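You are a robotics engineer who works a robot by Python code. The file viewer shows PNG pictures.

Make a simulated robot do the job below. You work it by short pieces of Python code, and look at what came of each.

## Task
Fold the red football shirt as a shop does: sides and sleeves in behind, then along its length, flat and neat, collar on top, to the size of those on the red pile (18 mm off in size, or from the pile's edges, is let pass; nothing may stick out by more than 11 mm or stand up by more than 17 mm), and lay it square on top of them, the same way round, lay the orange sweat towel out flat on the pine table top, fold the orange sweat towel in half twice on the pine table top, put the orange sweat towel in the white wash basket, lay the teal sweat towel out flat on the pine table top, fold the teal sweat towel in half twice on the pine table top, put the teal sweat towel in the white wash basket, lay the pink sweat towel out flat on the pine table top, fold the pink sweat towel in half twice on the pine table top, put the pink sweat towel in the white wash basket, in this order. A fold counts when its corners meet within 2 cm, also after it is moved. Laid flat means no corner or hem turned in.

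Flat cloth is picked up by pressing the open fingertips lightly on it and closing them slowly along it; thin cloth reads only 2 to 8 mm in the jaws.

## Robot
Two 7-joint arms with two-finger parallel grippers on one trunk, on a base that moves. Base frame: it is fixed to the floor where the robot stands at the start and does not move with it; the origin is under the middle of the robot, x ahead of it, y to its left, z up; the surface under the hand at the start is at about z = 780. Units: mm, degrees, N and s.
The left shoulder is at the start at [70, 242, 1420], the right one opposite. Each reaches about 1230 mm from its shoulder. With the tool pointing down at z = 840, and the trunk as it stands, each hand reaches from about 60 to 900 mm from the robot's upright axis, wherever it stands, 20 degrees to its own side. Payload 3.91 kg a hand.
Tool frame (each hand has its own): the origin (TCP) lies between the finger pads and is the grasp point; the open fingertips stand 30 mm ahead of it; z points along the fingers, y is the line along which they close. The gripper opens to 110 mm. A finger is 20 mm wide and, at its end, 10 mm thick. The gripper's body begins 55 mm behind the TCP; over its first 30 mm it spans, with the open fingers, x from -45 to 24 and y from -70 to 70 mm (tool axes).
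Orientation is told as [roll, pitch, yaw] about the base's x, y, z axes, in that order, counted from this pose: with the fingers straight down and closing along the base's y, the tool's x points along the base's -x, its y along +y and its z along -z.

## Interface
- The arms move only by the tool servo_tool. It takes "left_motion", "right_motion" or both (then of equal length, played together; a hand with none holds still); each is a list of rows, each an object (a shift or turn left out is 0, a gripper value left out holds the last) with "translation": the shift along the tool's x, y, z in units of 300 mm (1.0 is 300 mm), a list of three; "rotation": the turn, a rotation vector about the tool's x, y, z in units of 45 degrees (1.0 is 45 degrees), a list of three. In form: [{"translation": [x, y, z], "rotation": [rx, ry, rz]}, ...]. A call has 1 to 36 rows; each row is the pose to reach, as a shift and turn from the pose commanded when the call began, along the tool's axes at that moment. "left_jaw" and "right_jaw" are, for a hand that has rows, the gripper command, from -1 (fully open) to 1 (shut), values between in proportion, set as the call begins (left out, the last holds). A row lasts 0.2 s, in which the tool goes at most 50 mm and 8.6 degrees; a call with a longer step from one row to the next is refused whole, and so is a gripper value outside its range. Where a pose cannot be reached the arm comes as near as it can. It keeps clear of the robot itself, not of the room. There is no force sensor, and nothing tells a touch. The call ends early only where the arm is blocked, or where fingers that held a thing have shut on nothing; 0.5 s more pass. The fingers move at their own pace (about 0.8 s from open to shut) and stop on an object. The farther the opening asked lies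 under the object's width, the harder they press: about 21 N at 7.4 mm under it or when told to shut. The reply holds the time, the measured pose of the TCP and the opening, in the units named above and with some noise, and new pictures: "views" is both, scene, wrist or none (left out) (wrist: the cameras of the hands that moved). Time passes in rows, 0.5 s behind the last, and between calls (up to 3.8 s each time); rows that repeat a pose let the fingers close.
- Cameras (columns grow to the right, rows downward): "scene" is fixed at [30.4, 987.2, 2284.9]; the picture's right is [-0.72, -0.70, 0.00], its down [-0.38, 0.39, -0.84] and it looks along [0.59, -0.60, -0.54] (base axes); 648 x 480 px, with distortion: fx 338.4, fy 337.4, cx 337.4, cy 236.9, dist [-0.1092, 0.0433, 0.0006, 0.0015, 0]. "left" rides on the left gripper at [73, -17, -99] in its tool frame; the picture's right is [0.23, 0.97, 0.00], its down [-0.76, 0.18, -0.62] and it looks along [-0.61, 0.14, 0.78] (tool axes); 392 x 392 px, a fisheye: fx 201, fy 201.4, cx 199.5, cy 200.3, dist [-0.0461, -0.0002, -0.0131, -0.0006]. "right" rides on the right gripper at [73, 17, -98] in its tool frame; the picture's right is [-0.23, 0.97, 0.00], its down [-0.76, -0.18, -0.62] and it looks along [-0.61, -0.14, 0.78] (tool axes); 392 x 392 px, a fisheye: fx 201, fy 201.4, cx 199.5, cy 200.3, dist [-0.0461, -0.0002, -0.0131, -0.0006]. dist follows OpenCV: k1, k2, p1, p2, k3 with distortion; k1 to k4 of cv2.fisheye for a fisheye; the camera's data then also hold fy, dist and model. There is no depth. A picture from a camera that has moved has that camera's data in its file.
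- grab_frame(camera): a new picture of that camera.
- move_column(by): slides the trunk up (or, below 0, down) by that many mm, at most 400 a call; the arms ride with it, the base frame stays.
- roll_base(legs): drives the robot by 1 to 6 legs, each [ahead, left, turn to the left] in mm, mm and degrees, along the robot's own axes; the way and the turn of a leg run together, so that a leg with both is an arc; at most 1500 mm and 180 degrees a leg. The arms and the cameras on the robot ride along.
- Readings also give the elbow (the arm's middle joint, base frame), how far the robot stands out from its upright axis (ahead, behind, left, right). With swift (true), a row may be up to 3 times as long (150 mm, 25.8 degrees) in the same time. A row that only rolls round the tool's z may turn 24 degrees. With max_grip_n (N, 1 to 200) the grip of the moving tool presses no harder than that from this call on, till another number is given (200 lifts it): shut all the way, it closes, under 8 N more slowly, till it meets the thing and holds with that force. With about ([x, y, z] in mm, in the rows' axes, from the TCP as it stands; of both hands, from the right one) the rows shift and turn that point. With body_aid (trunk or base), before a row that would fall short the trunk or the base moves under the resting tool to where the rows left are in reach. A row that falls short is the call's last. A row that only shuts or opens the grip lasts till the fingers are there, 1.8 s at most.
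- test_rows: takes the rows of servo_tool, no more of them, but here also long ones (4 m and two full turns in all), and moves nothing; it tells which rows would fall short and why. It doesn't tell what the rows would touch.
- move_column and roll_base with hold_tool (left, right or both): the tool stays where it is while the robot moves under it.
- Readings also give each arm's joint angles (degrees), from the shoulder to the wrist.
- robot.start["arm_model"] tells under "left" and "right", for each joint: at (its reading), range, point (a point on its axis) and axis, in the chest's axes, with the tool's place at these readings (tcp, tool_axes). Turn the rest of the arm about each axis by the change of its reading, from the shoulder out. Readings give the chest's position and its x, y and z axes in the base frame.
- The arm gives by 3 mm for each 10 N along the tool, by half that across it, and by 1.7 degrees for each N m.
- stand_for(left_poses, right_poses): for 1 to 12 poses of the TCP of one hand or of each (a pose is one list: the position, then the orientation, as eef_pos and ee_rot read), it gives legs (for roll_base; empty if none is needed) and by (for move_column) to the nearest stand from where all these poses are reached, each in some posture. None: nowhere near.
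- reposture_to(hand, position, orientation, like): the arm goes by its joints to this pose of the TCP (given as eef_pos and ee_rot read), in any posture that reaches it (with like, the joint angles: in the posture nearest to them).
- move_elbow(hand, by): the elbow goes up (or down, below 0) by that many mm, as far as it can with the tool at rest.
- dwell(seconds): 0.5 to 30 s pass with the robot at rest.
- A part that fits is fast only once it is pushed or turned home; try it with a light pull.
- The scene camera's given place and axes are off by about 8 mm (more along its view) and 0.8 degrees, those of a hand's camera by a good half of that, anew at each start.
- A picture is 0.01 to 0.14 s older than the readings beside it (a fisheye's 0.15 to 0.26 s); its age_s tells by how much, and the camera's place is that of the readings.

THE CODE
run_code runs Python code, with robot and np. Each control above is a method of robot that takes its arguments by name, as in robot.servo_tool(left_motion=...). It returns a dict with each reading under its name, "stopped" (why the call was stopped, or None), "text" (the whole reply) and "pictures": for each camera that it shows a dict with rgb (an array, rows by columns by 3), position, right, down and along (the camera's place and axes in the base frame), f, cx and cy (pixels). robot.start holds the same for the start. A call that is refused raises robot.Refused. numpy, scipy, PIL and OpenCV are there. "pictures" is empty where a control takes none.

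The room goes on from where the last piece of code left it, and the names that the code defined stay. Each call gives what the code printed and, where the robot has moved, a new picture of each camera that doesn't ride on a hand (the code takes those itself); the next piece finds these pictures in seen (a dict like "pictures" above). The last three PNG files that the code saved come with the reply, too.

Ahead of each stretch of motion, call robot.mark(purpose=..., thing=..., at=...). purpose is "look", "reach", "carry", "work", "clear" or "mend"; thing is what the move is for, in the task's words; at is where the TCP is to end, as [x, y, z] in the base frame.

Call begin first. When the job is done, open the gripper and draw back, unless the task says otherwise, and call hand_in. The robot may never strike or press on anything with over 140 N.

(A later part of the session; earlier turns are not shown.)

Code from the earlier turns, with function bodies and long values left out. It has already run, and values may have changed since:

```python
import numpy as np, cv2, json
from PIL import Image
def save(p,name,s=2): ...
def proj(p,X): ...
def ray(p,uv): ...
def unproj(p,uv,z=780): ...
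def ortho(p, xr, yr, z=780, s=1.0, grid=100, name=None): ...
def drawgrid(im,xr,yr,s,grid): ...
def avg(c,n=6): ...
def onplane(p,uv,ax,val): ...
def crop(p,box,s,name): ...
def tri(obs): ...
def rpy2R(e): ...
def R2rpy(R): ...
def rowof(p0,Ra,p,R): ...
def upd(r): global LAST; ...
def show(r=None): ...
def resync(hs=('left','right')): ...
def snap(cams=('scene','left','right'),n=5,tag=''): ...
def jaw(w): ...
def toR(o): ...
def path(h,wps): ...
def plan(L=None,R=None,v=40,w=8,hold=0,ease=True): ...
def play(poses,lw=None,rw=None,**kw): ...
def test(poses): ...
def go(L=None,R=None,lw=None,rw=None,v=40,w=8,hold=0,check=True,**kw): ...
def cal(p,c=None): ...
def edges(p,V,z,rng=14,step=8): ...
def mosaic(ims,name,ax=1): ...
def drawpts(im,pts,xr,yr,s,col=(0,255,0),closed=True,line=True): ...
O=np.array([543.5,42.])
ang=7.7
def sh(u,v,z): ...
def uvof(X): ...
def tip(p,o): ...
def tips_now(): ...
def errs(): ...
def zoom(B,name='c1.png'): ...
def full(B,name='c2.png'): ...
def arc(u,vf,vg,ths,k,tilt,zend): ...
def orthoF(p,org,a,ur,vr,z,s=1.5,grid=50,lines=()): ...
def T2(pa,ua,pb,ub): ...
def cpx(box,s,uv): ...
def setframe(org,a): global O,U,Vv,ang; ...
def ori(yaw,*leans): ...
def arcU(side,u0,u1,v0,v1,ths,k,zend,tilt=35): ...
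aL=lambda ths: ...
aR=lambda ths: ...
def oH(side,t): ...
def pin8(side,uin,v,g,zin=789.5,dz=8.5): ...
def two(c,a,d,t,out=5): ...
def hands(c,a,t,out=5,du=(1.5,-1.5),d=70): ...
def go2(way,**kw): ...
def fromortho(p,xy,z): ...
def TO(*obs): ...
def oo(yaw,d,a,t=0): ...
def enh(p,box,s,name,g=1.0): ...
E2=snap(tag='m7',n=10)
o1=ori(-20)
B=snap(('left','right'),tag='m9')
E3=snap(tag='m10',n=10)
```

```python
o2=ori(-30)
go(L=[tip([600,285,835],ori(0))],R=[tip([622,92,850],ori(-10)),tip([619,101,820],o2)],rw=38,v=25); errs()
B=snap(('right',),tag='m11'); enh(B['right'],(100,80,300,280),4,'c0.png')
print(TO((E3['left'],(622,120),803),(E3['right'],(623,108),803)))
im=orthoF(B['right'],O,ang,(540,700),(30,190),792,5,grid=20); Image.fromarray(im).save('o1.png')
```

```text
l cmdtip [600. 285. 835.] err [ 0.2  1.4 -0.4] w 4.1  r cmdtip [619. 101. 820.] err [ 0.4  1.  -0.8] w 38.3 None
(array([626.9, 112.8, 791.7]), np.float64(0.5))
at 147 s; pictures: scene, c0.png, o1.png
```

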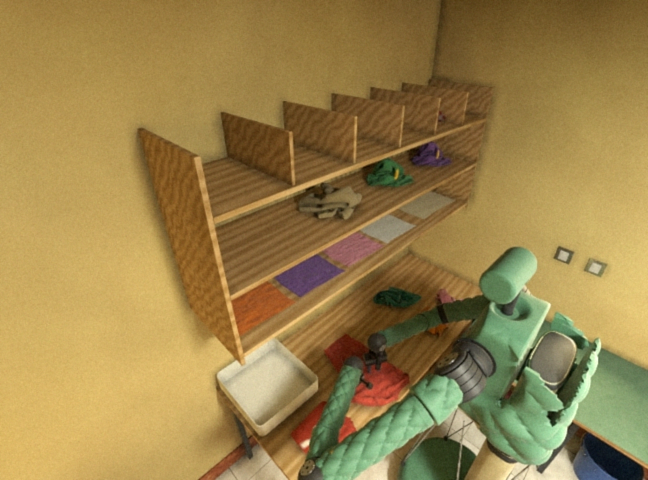

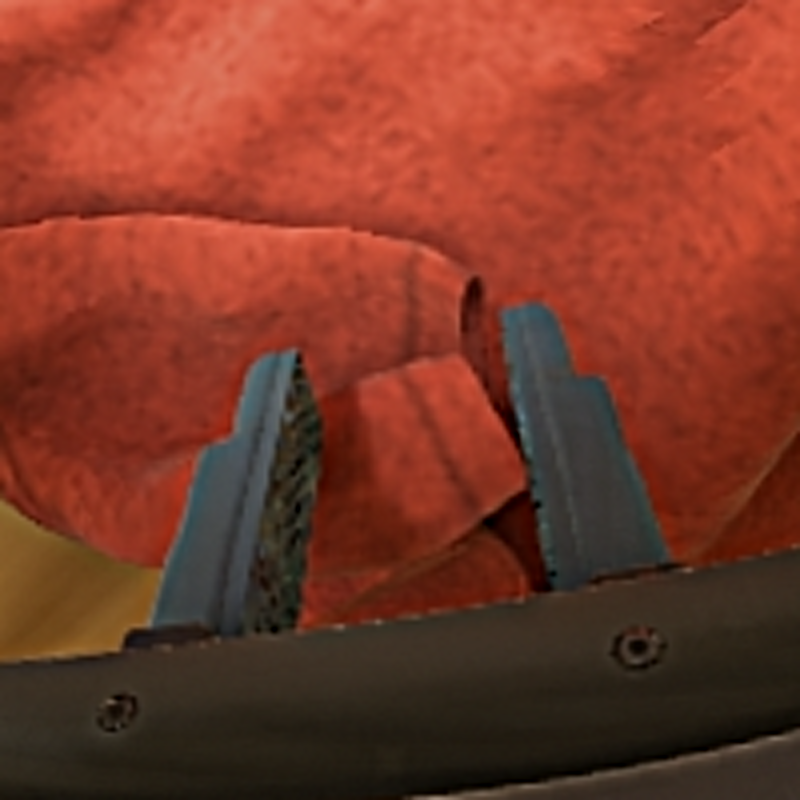

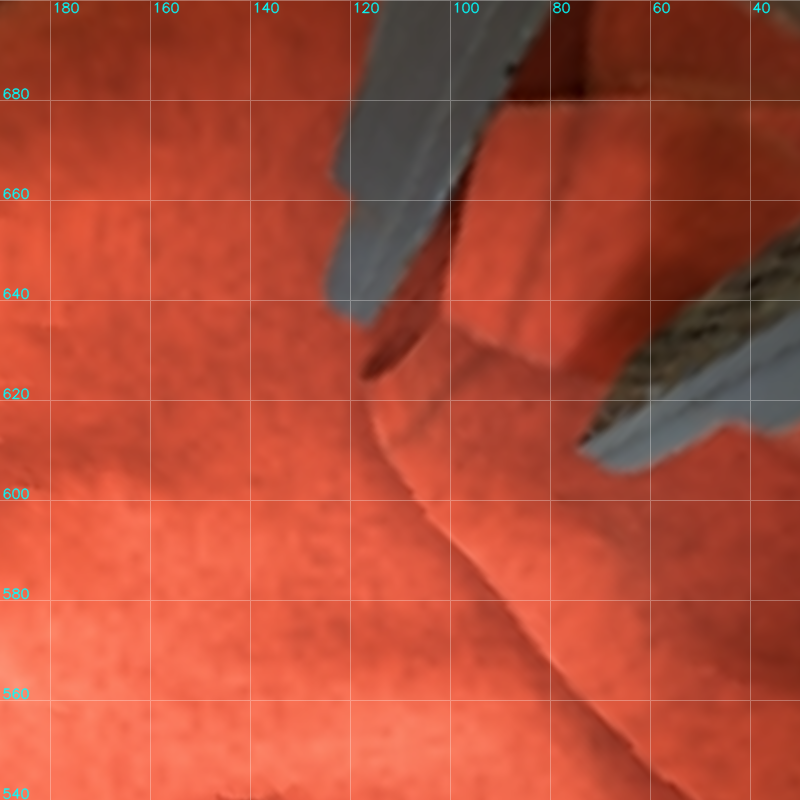

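```python
o2=ori(-24)
go(R=[tip([612,106,800],o2),tip([612,106,786.8],o2)],v=20); errs()
e=np.array([np.sin(np.radians(24)),np.cos(np.radians(24)),0]); c0=np.array([612,106,786.8])-19*e
for wv in(26,14,0): play(plan(R=[tip(c0+e*max(wv,4)/2,o2)],hold=0 if wv else 2),rw=wv)
errs()
go(R=[tip([600,75,835],o2)],v=20); errs()
B=snap(('left','right'),tag='m12'); full(B)
```

```text
l cmdtip [600. 285. 835.] err [ 0.2  1.5 -0.8] w 4.1  r cmdtip [612.  106.  786.8] err [ 0.3  0.7 -1.1] w 38.6 None
l cmdtip [600. 285. 835.] err [ 0.2  1.4 -0.9] w 4.1  r cmdtip [605.1  90.5 786.8] err [ 0.4  1.1 -0.8] w 3.0 None
l cmdtip [600. 285. 835.] err [ 0.3  1.6 -0.9] w 4.1  r cmdtip [600.  75. 835.] err [ 0.   0.6 -0.6] w 3.0 None
at 151 s; pictures: scene, c2.png
```

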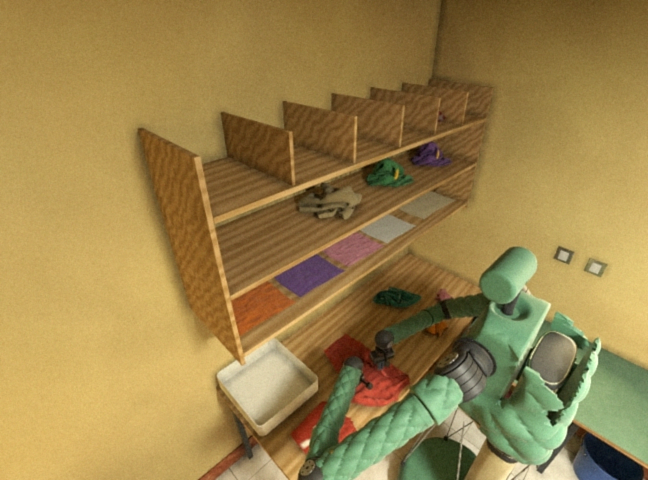

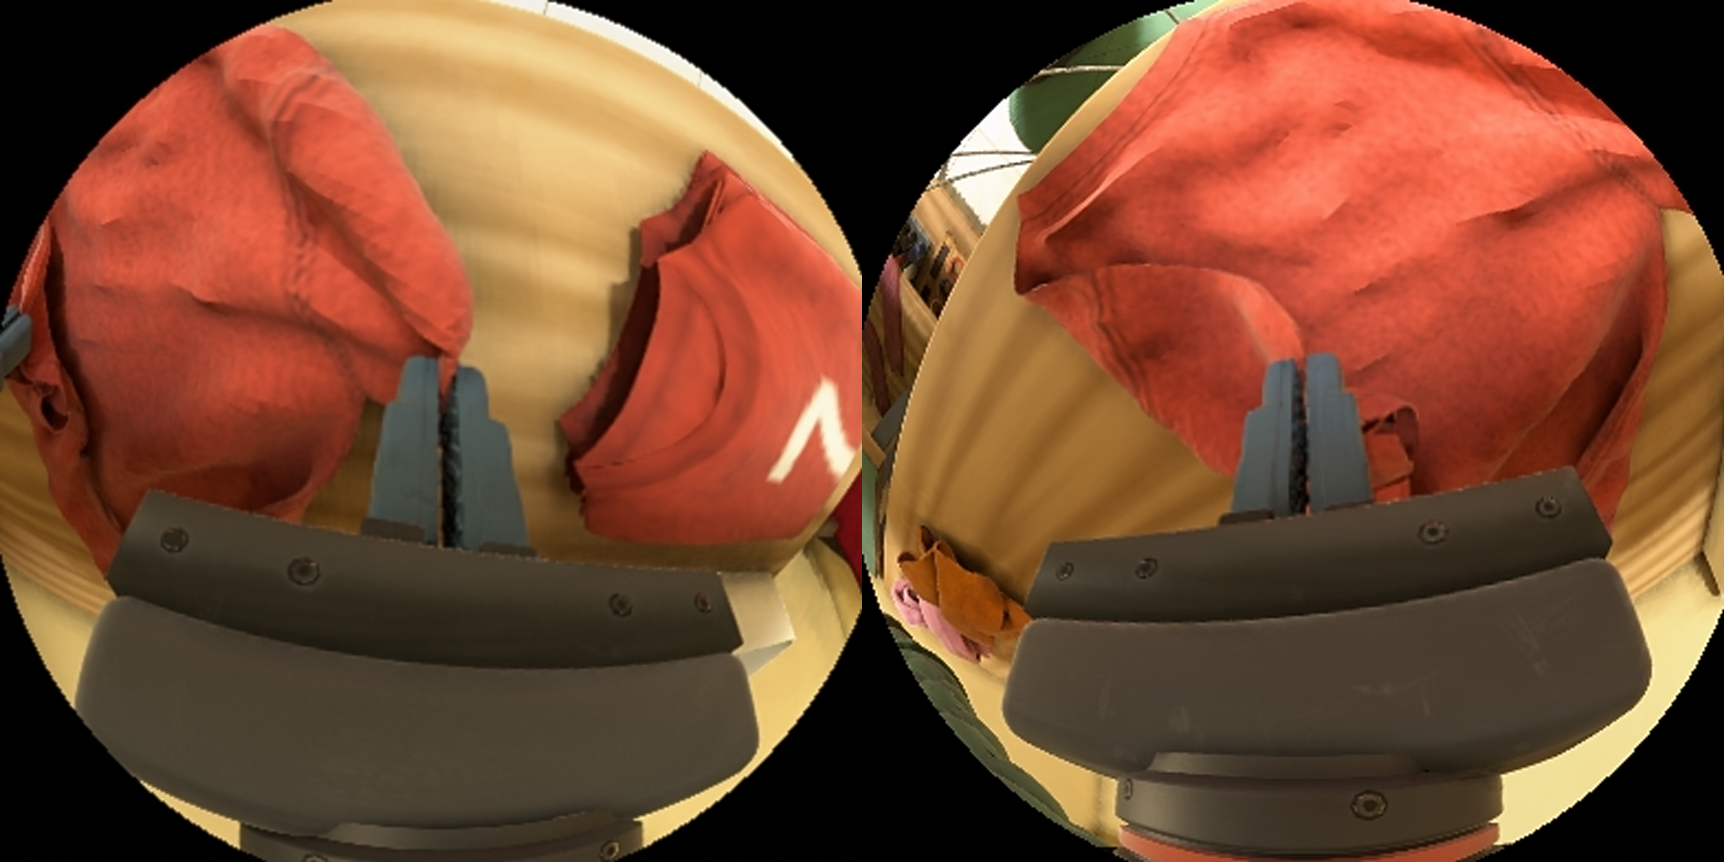

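```python
go(R=[tip([595,15,895],ori(-16)),tip([592,-80,900],ori(-8)),tip([595,-160,860],ori(0)),tip([598,-190,835],ori(0))],v=28); errs()
E4=snap(tag='m13',n=8); full(E4)
mosaic([orthoF(p,O,ang,(420,1020),(-260,340),785,1.0) for p in(E4['left'],E4['right'],E4['scene'])],'o1.png')
```

```text
l cmdtip [600. 285. 835.] err [ 0.3  0.9 -0.9] w 4.1  r cmdtip [ 598. -190.  835.] err [-0.4  0.3 -0.8] w 3.0 None
at 155 s; pictures: scene, c2.png, o1.png
```

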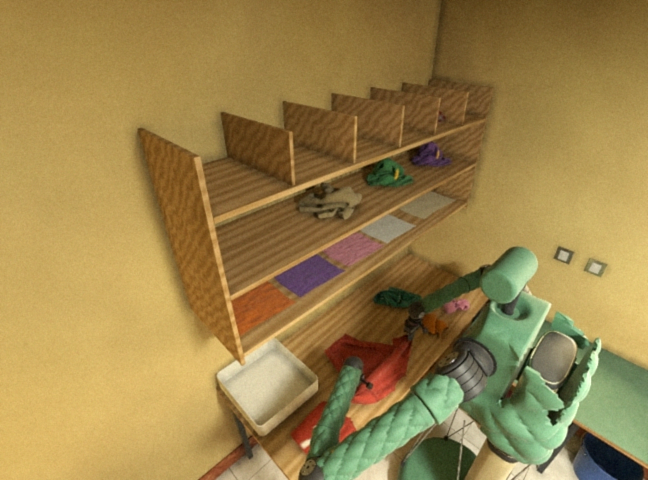

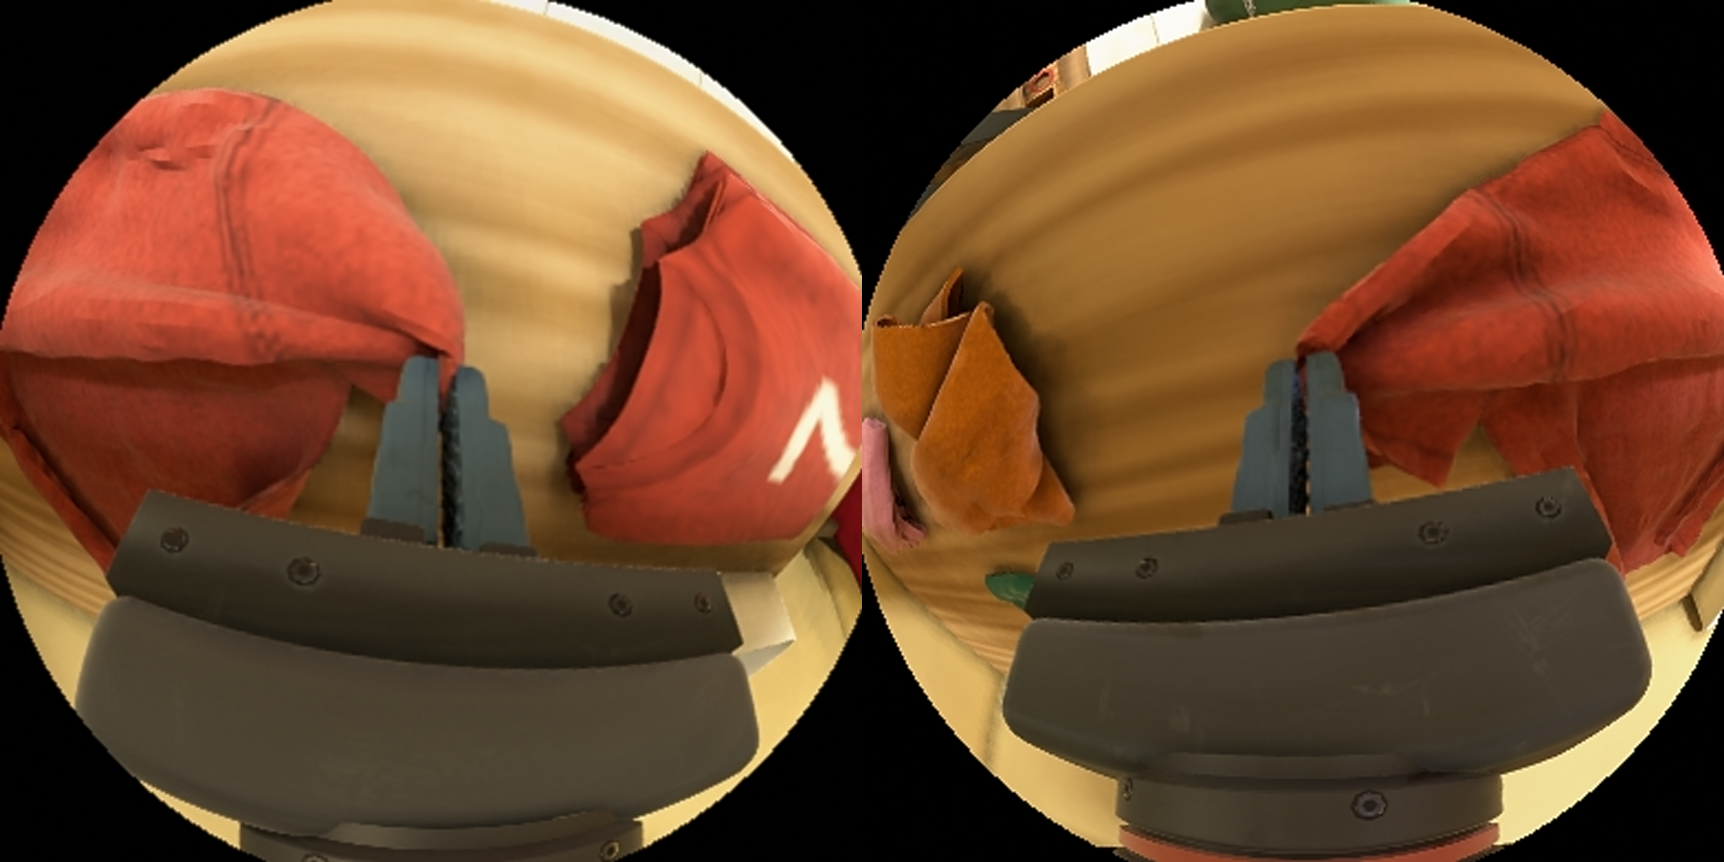

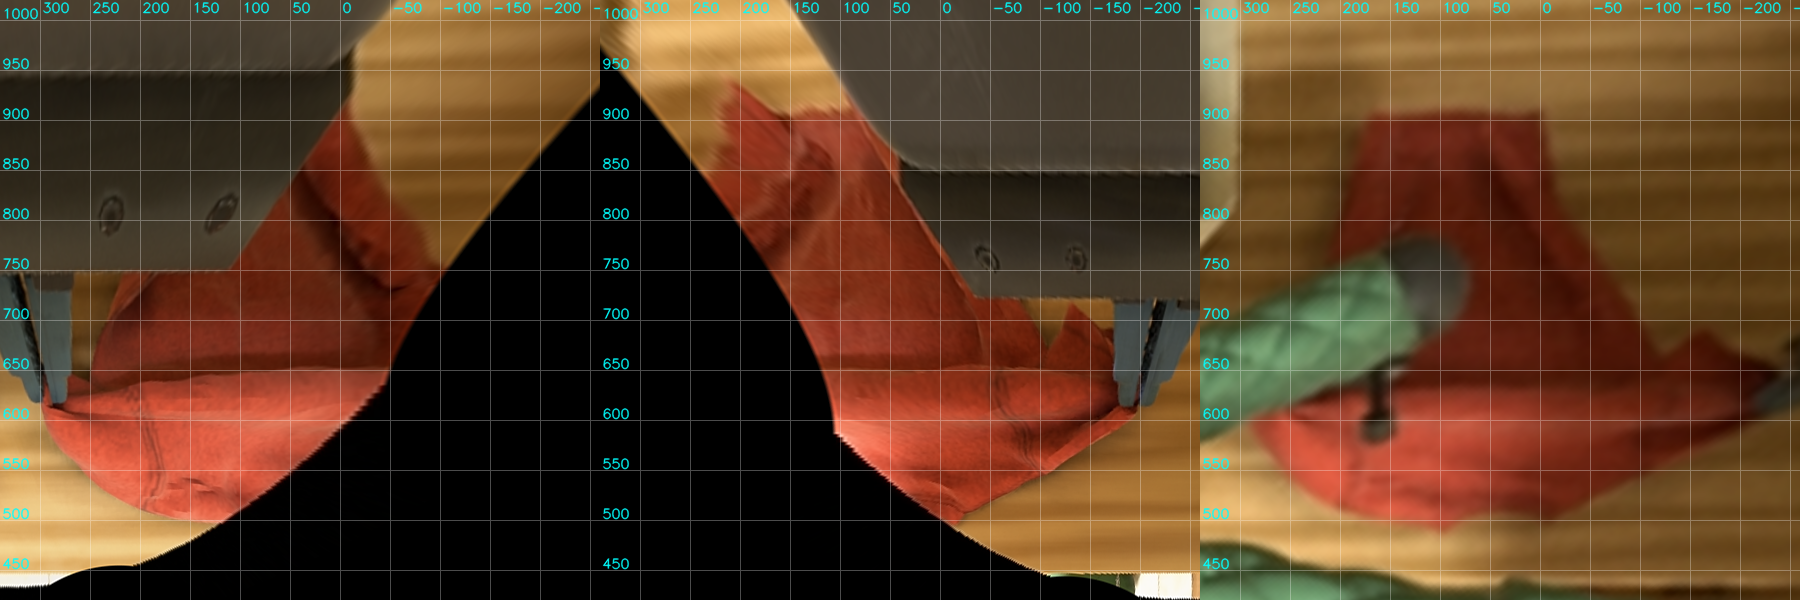

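```python
go(L=[tip([592,272,812],ori(0,(90,15))),tip([588,268,795],ori(0,(90,25)))],R=[tip([590,-210,812],ori(0,(-90,15))),tip([586,-220,795],ori(0,(-90,25)))],v=20); errs()
play(plan(L=[tip([588,268,796],ori(0,(90,25)))],R=[tip([586,-220,796],ori(0,(-90,25)))],hold=1),lw=28,rw=28)
B=snap(('left','right'),tag='m14'); zoom(B,'c0.png')
go(L=[tip([588,275,791],ori(0,(90,10))),tip([590,305,789],ori(0,(90,5))),tip([596,312,815],ori(0)),tip([760,215,900],ori(0))],
   R=[tip([586,-227,791],ori(0,(-90,10))),tip([588,-262,789],ori(0,(-90,5))),tip([594,-272,815],ori(0)),tip([760,-70,900],ori(0))],v=32); errs()
E5=snap(tag='m15',n=8); full(E5)
mosaic([orthoF(p,O,ang,(420,1020),(-300,340),787,.95) for p in(E5['left'],E5['right'],E5['scene'])],'o1.png')
```

```text
l cmdtip [588. 268. 795.] err [ 0.3  0.6 -0.2] w 4.1  r cmdtip [ 586. -220.  795.] err [ 0.   0.3 -0.4] w 3.0 None
l cmdtip [760. 215. 900.] err [-0.1  1.  -0.3] w 28.1  r cmdtip [760. -70. 900.] err [0.1 0.9 0.1] w 28.1 None
at 161 s; pictures: scene, c0.png, c2.png, o1.png
```

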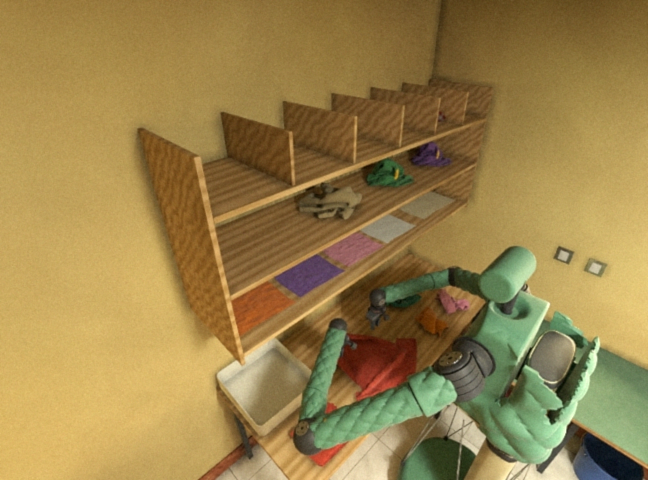

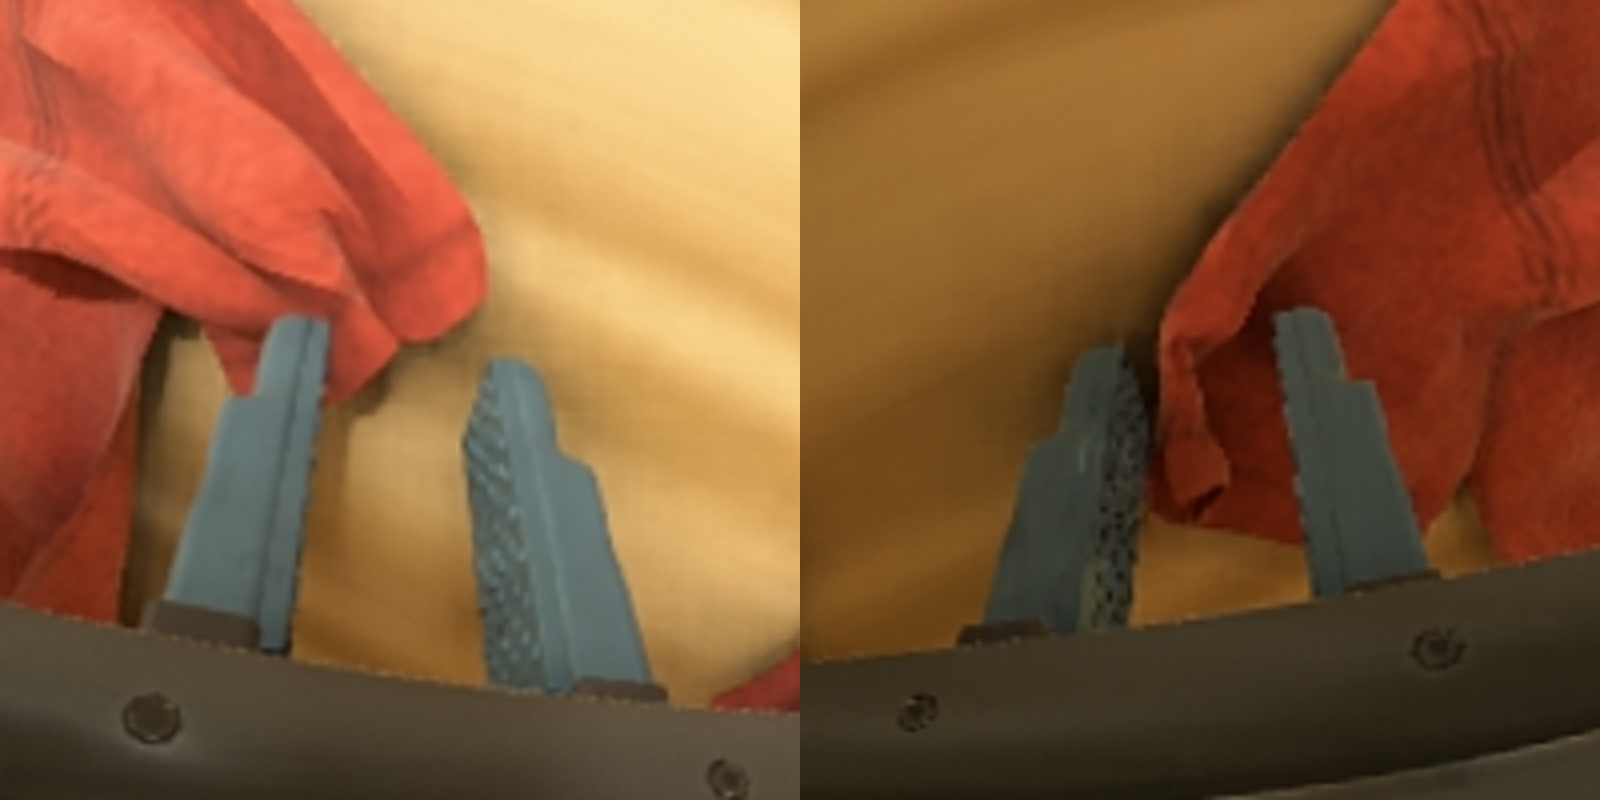

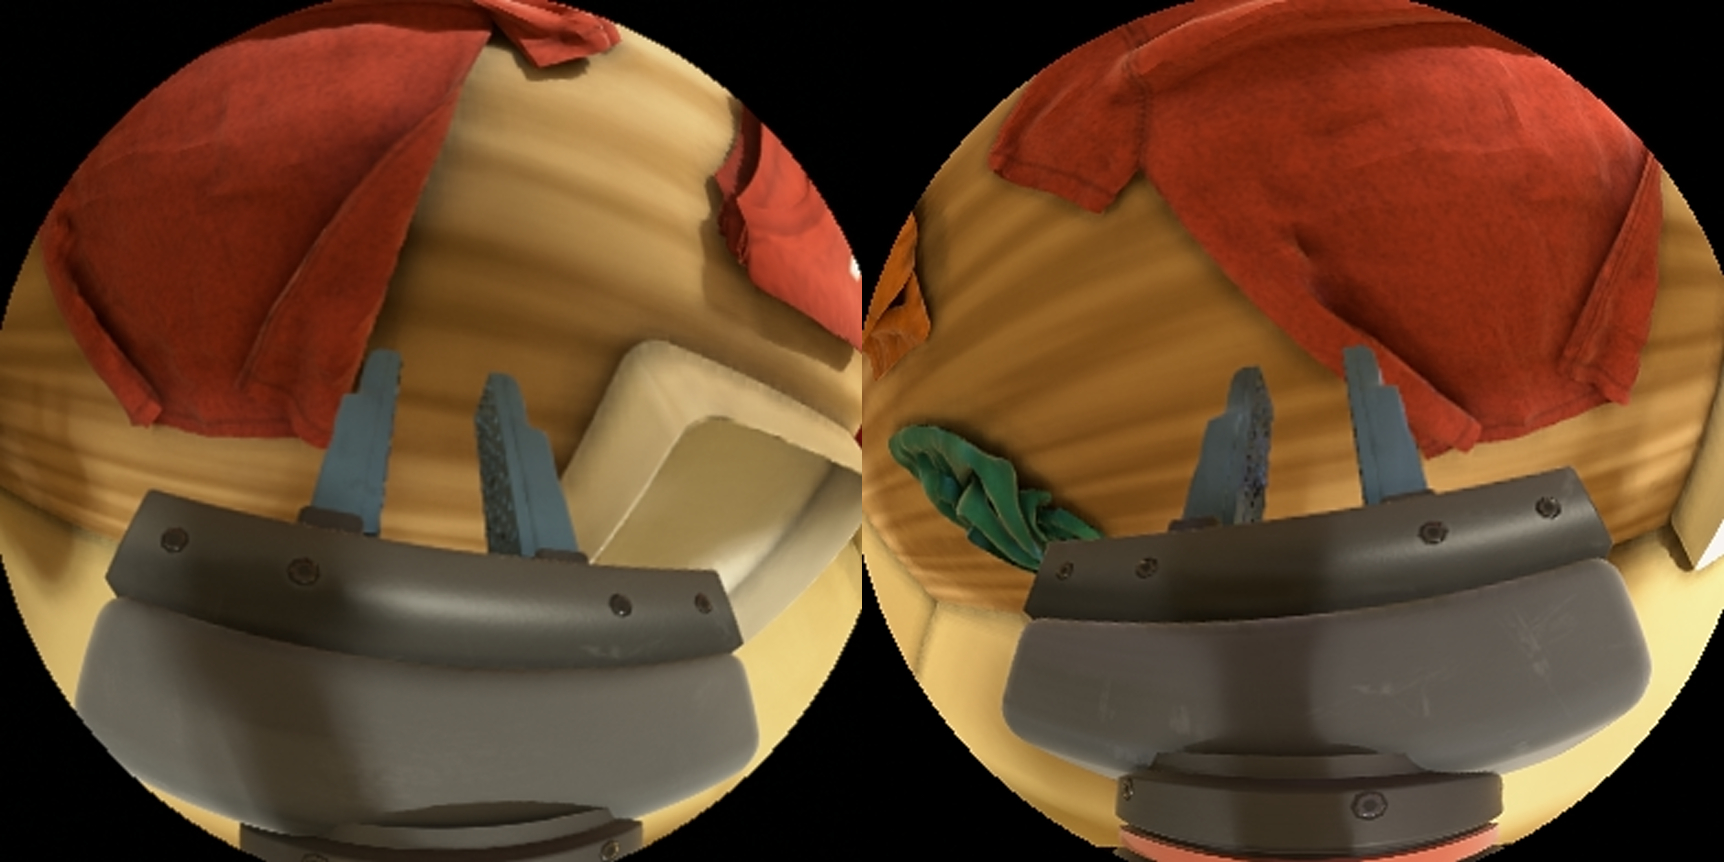

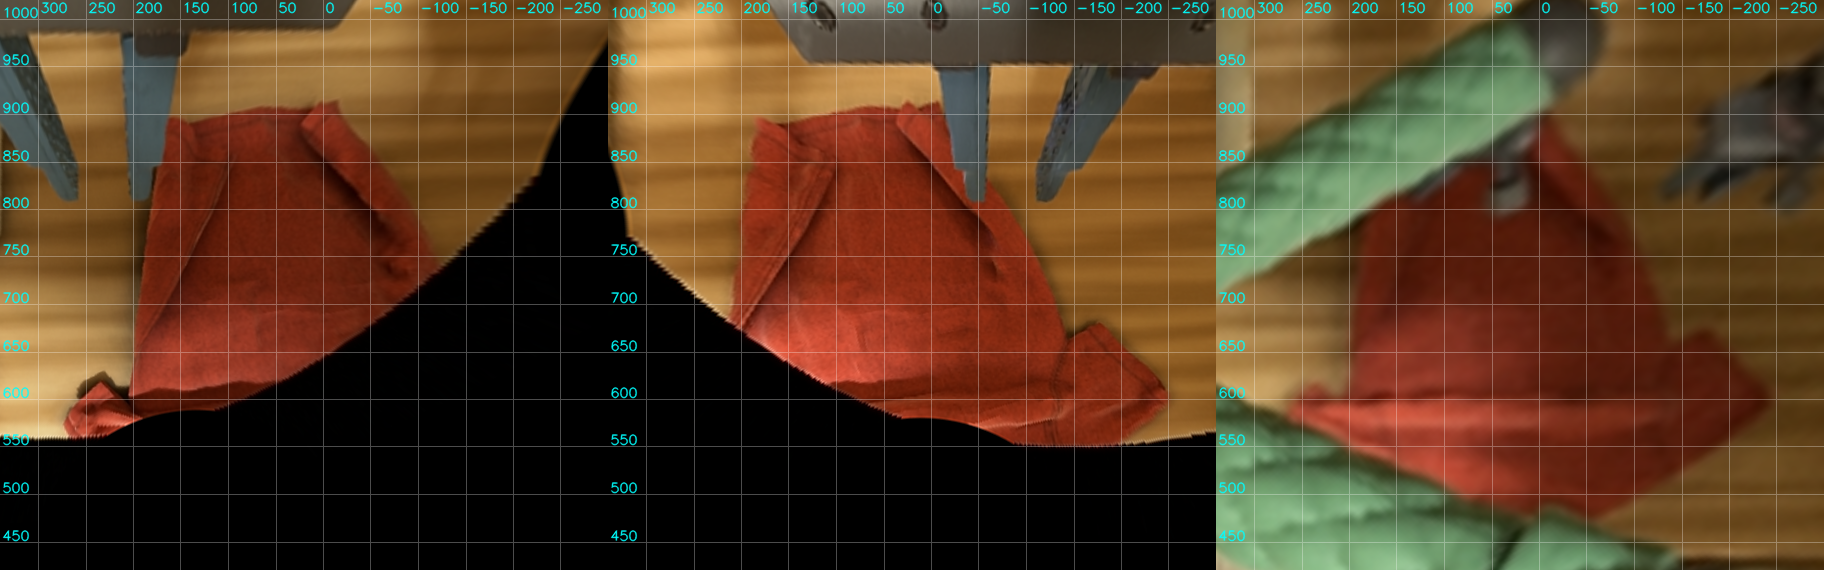

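```python
go(L=[tip([835,125,860],ori(15)),tip([842,115,835],ori(20))],R=[tip([835,-90,880],ori(0))],lw=38,rw=44,v=30); errs()
E6=snap(tag='m16',n=8); full(E6)
mosaic([orthoF(p,O,ang,(740,960),(-80,200),790,3.2,grid=20) for p in(E6['left'],E6['right'])],'o1.png')
```

```text
l cmdtip [842. 115. 835.] err [0.  0.5 0.1] w 38.1  r cmdtip [835. -90. 880.] err [ 0.3 -0.5 -1. ] w 44.0 None
at 163 s; pictures: scene, c2.png, o1.png
```

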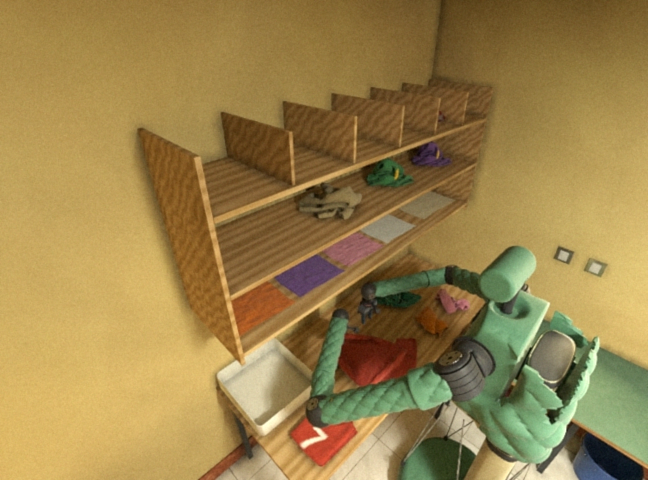

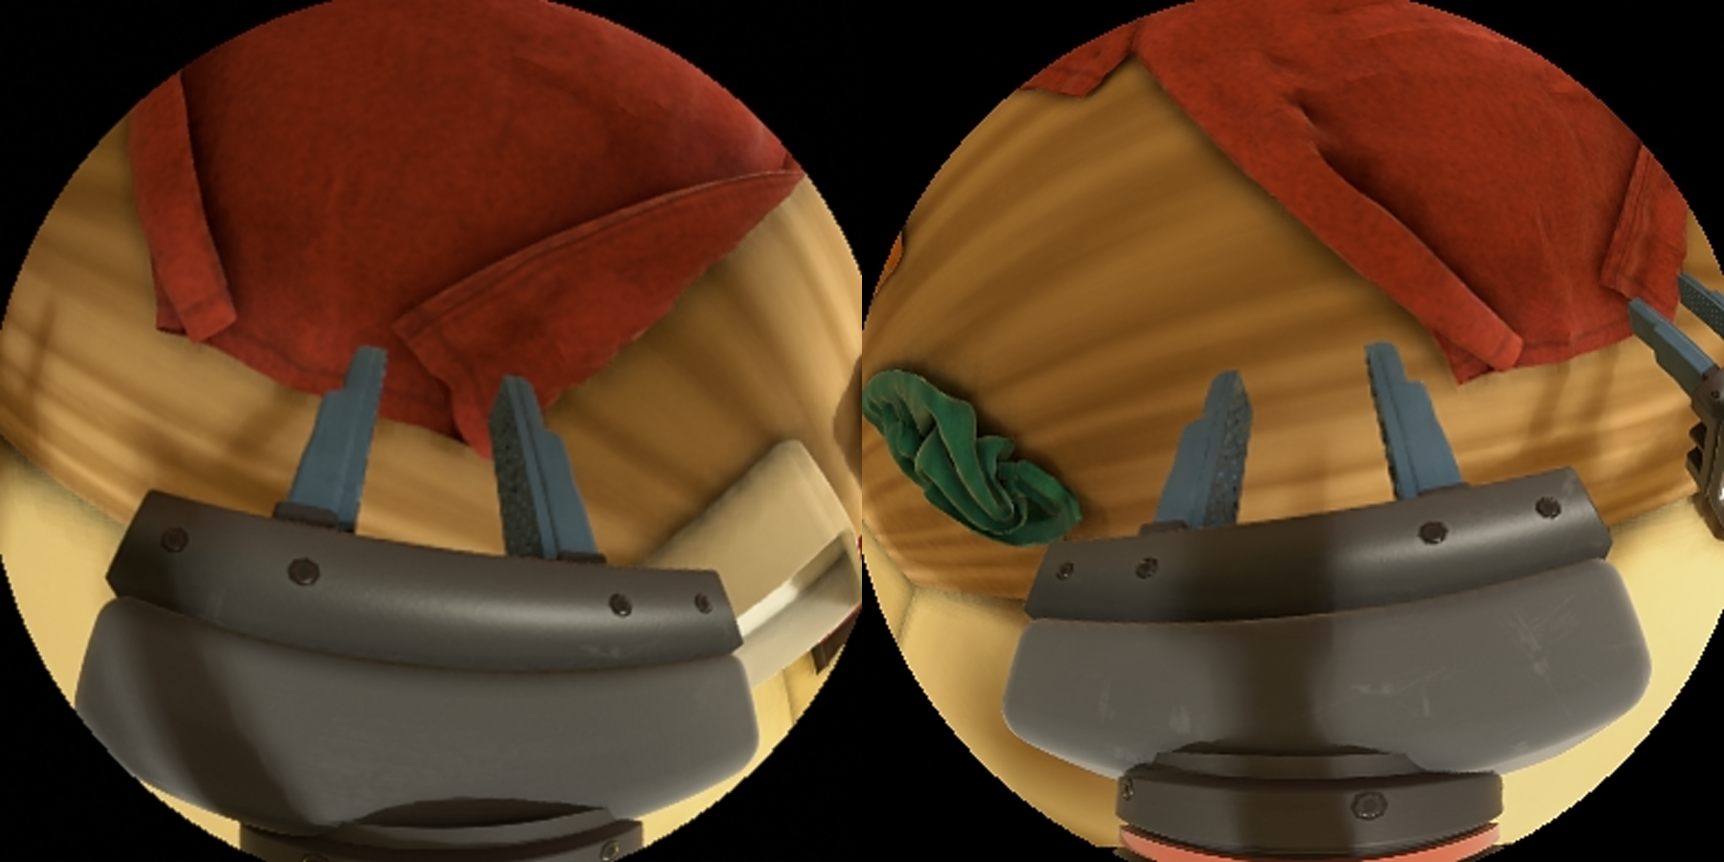

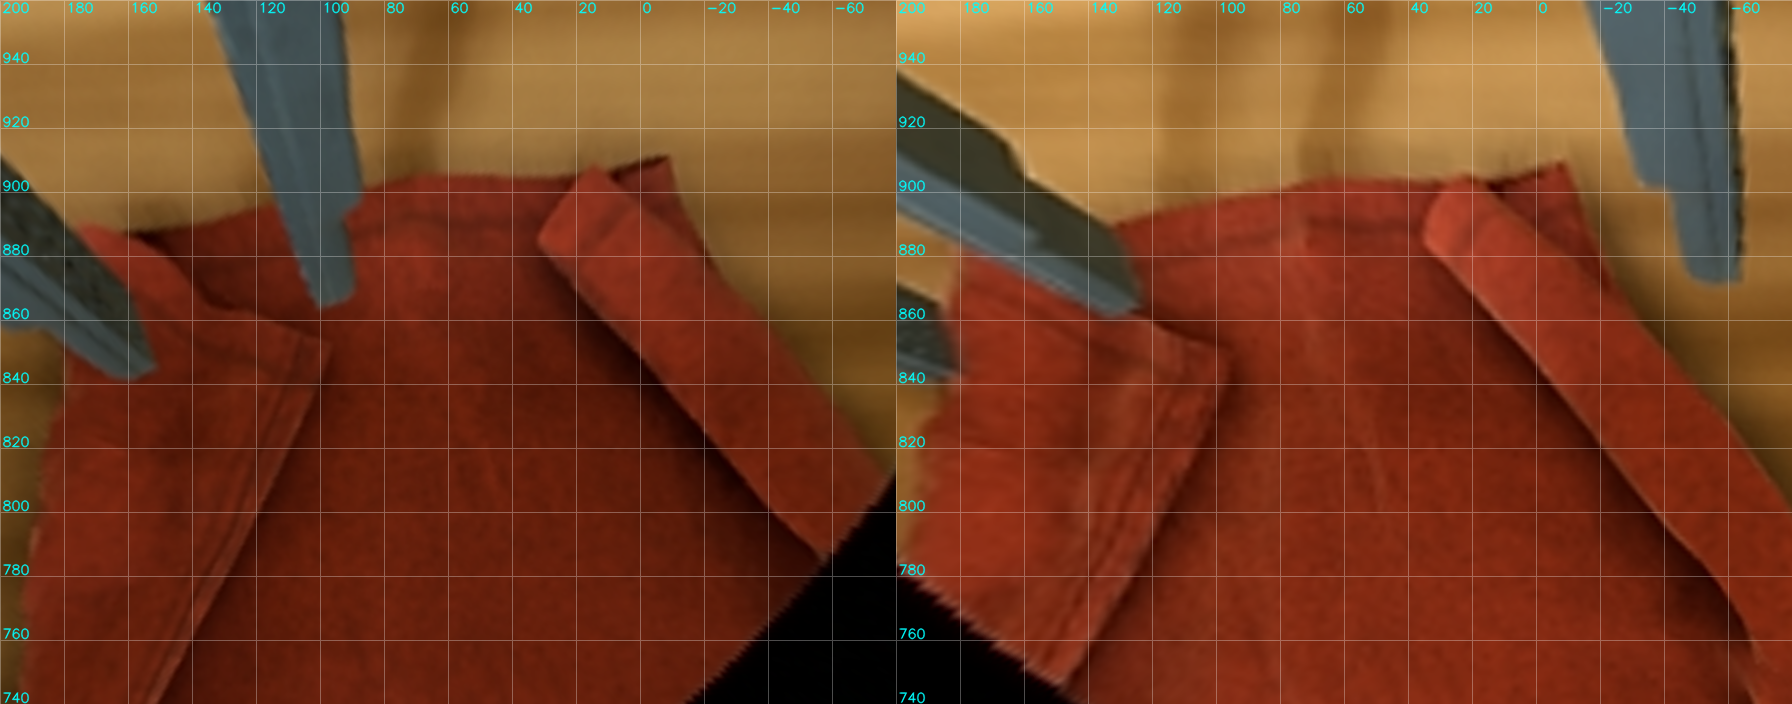

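```python
show()
B=snap(['scene','left','right'],3,'now')
print(B.keys())
```

```text
left [842.0, 115.5, 865.1] [-0.2, -0.1, 19.9] w 38.1 cmd [842. 115. 865.] [ 0.  0. 20.] elb [542.0, 524.0, 1056.0] q [48.9, 34.9, -66.9, 101.0, 56.9, -92.6, 78.2]
right [835.3, -90.5, 909.0] [0.1, 0.1, -0.3] w 44.0 cmd [835. -90. 910.] [0. 0. 0.] elb [576.0, -525.0, 1105.0] q [56.8, 35.2, -73.8, 103.6, 62.7, -91.9, 64.2]
t 163.3 stopped None base [115.9, -3.5, 0.0] chest [126.6, 0.1, 1348.7]
dict_keys(['scene', 'left', 'right'])
at 163 s; pictures: none, as the robot has not moved
```

```python
setframe([0,0],0)
full(B,'c2.png')
ims=[orthoF(B[c],[0,0],0,(440,1080),(-330,350),785,s=1.0,grid=50) for c in ('scene','left','right')]
mosaic(ims,'c1.png')
crop(B['scene'],(150,80,500,380),3,'c3.png')
```

```text
at 163 s; pictures: c2.png, c3.png
```

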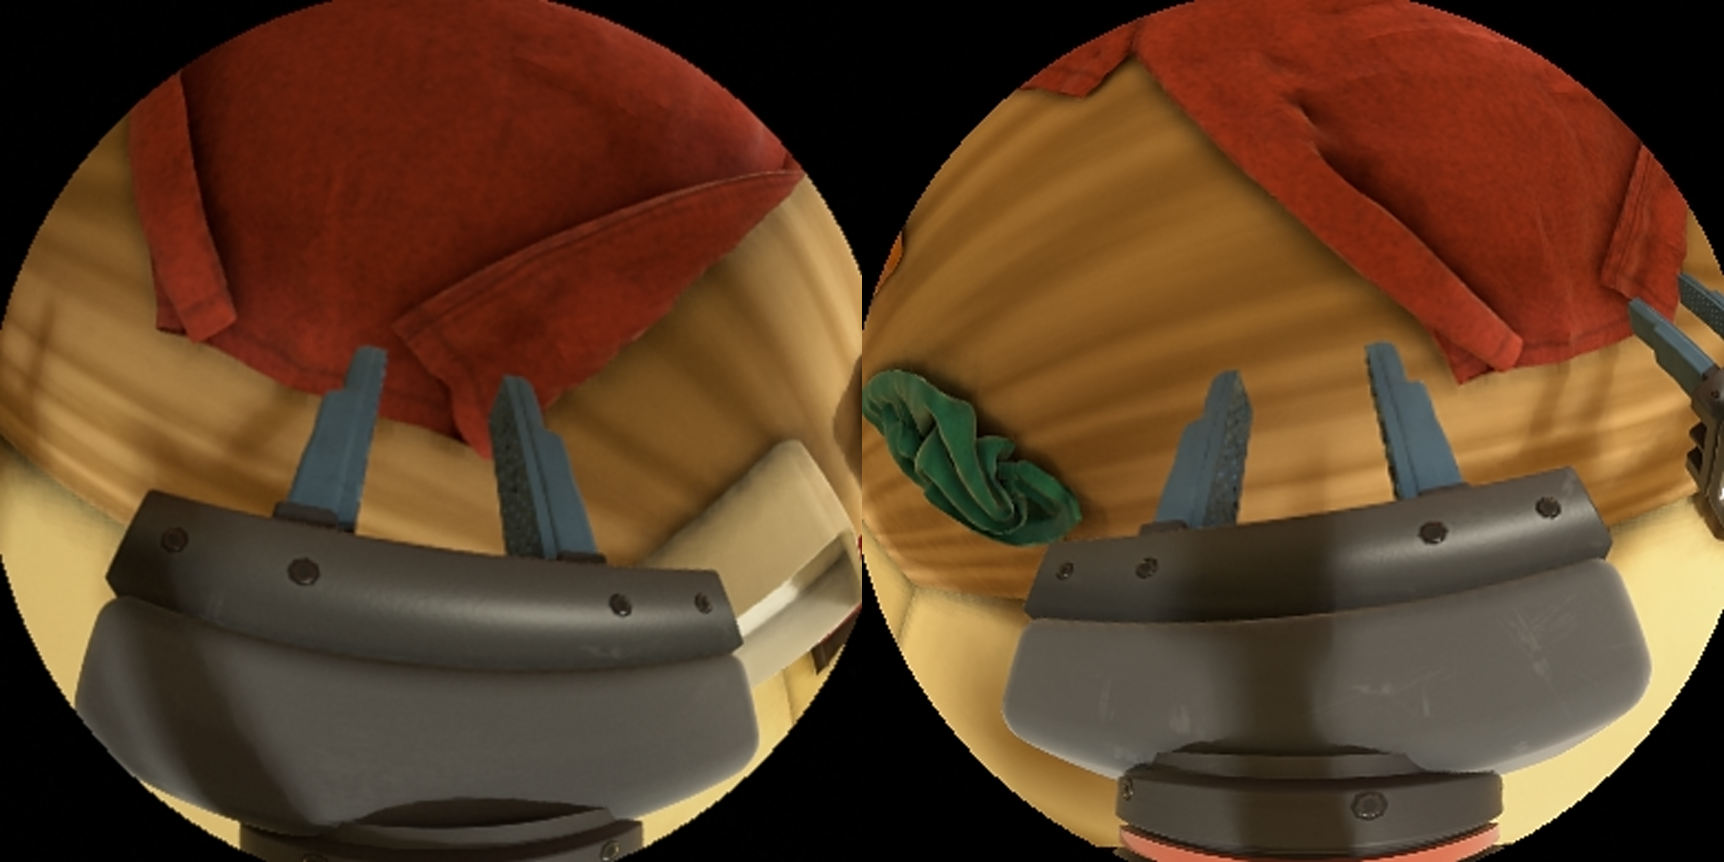

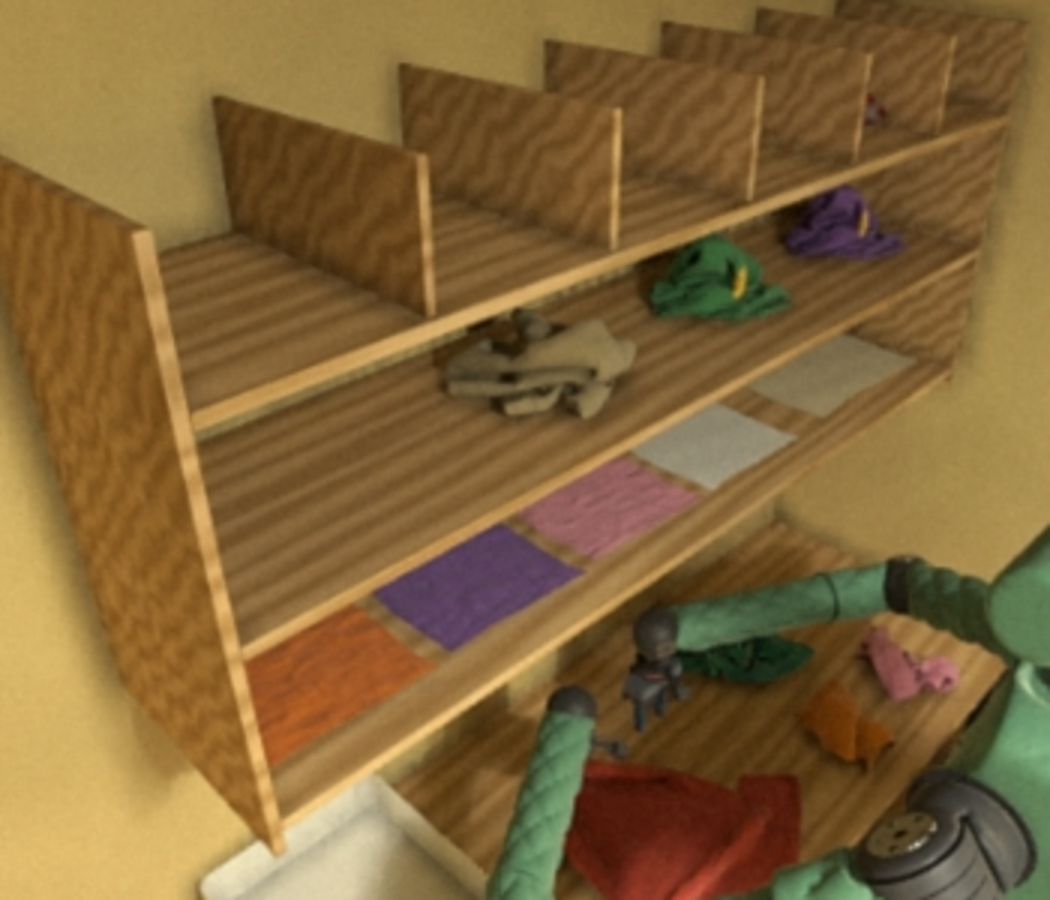

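View c1.png

```text
The path c1.png is not an absolute path, it should start with `/`. Maybe you meant /c1.png?
```

```python
import os; print(os.getcwd())
mosaic(ims,'c4.png')
```

```text
/workdir/runs/start0
at 163 s; pictures: none, as the robot has not moved
```

View /workdir/runs/start0/c4.png

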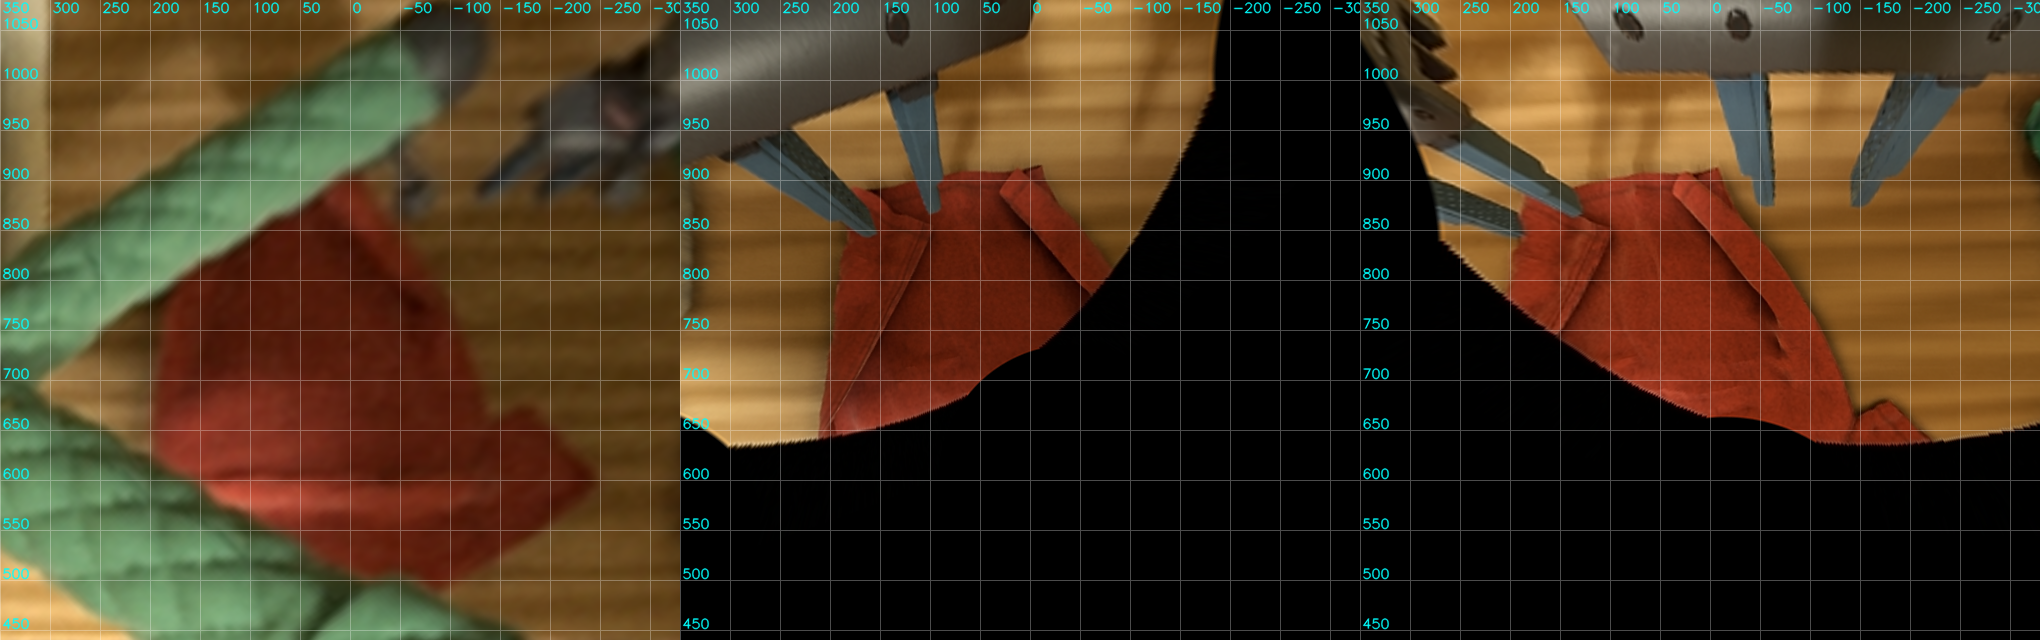

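```python
robot.mark(purpose='mend',thing='red football shirt',at=[846,113,816])
def pinch(side_pose, steps=(22,13,0), w0=38, fixed=None, hold=2, **kw):
    """side_pose: {hand:(tipxyz,R)}; fixed: {hand: unit vec from centre to the finger that stays put}"""
    for wv in steps:
        a={}
        for h,(p,R) in side_pose.items():
            d=np.zeros(3) if not fixed or fixed.get(h) is None else np.array(fixed[h],float)*(w0-max(wv,4))/2
            a['L' if h=='left' else 'R']=[tip(np.array(p,float)+d,R)]
            a['lw' if h=='left' else 'rw']=wv
        r=go(hold=hold,check=False,**a,**kw)
    return r
def dirv(a): return np.array([np.cos(np.radians(a)),np.sin(np.radians(a)),0])
pL=np.array([847,111,786.5]); oL=ori(20)
go(L=[tip(pL+[0,0,18],oL),tip(pL,oL)],R=[tip([850,-70,870],ori(0))],v=25,hold=1)
pinch({'left':(pL,oL)},fixed={'left':dirv(110)})
show()
B=snap(('left','right'),3); full(B)
```

```text
left [841.1, 127.8, 816.2] [-0.1, 0.3, 19.9] w 3.5 cmd [841.2 127.  816.5] [ 0.  0. 20.] elb [529.0, 526.0, 1043.0] q [46.8, 35.2, -68.2, 98.0, 55.2, -88.8, 76.2]
right [850.3, -70.1, 899.3] [0.1, 0.1, -0.3] w 44.0 cmd [850. -70. 900.] [0. 0. 0.] elb [587.0, -503.0, 1099.0] q [56.9, 32.5, -74.1, 100.3, 62.1, -91.5, 63.7]
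t 166.8 stopped None base [115.8, -3.5, 0.0] chest [126.5, 0.4, 1348.6]
at 167 s; pictures: scene, c2.png
```

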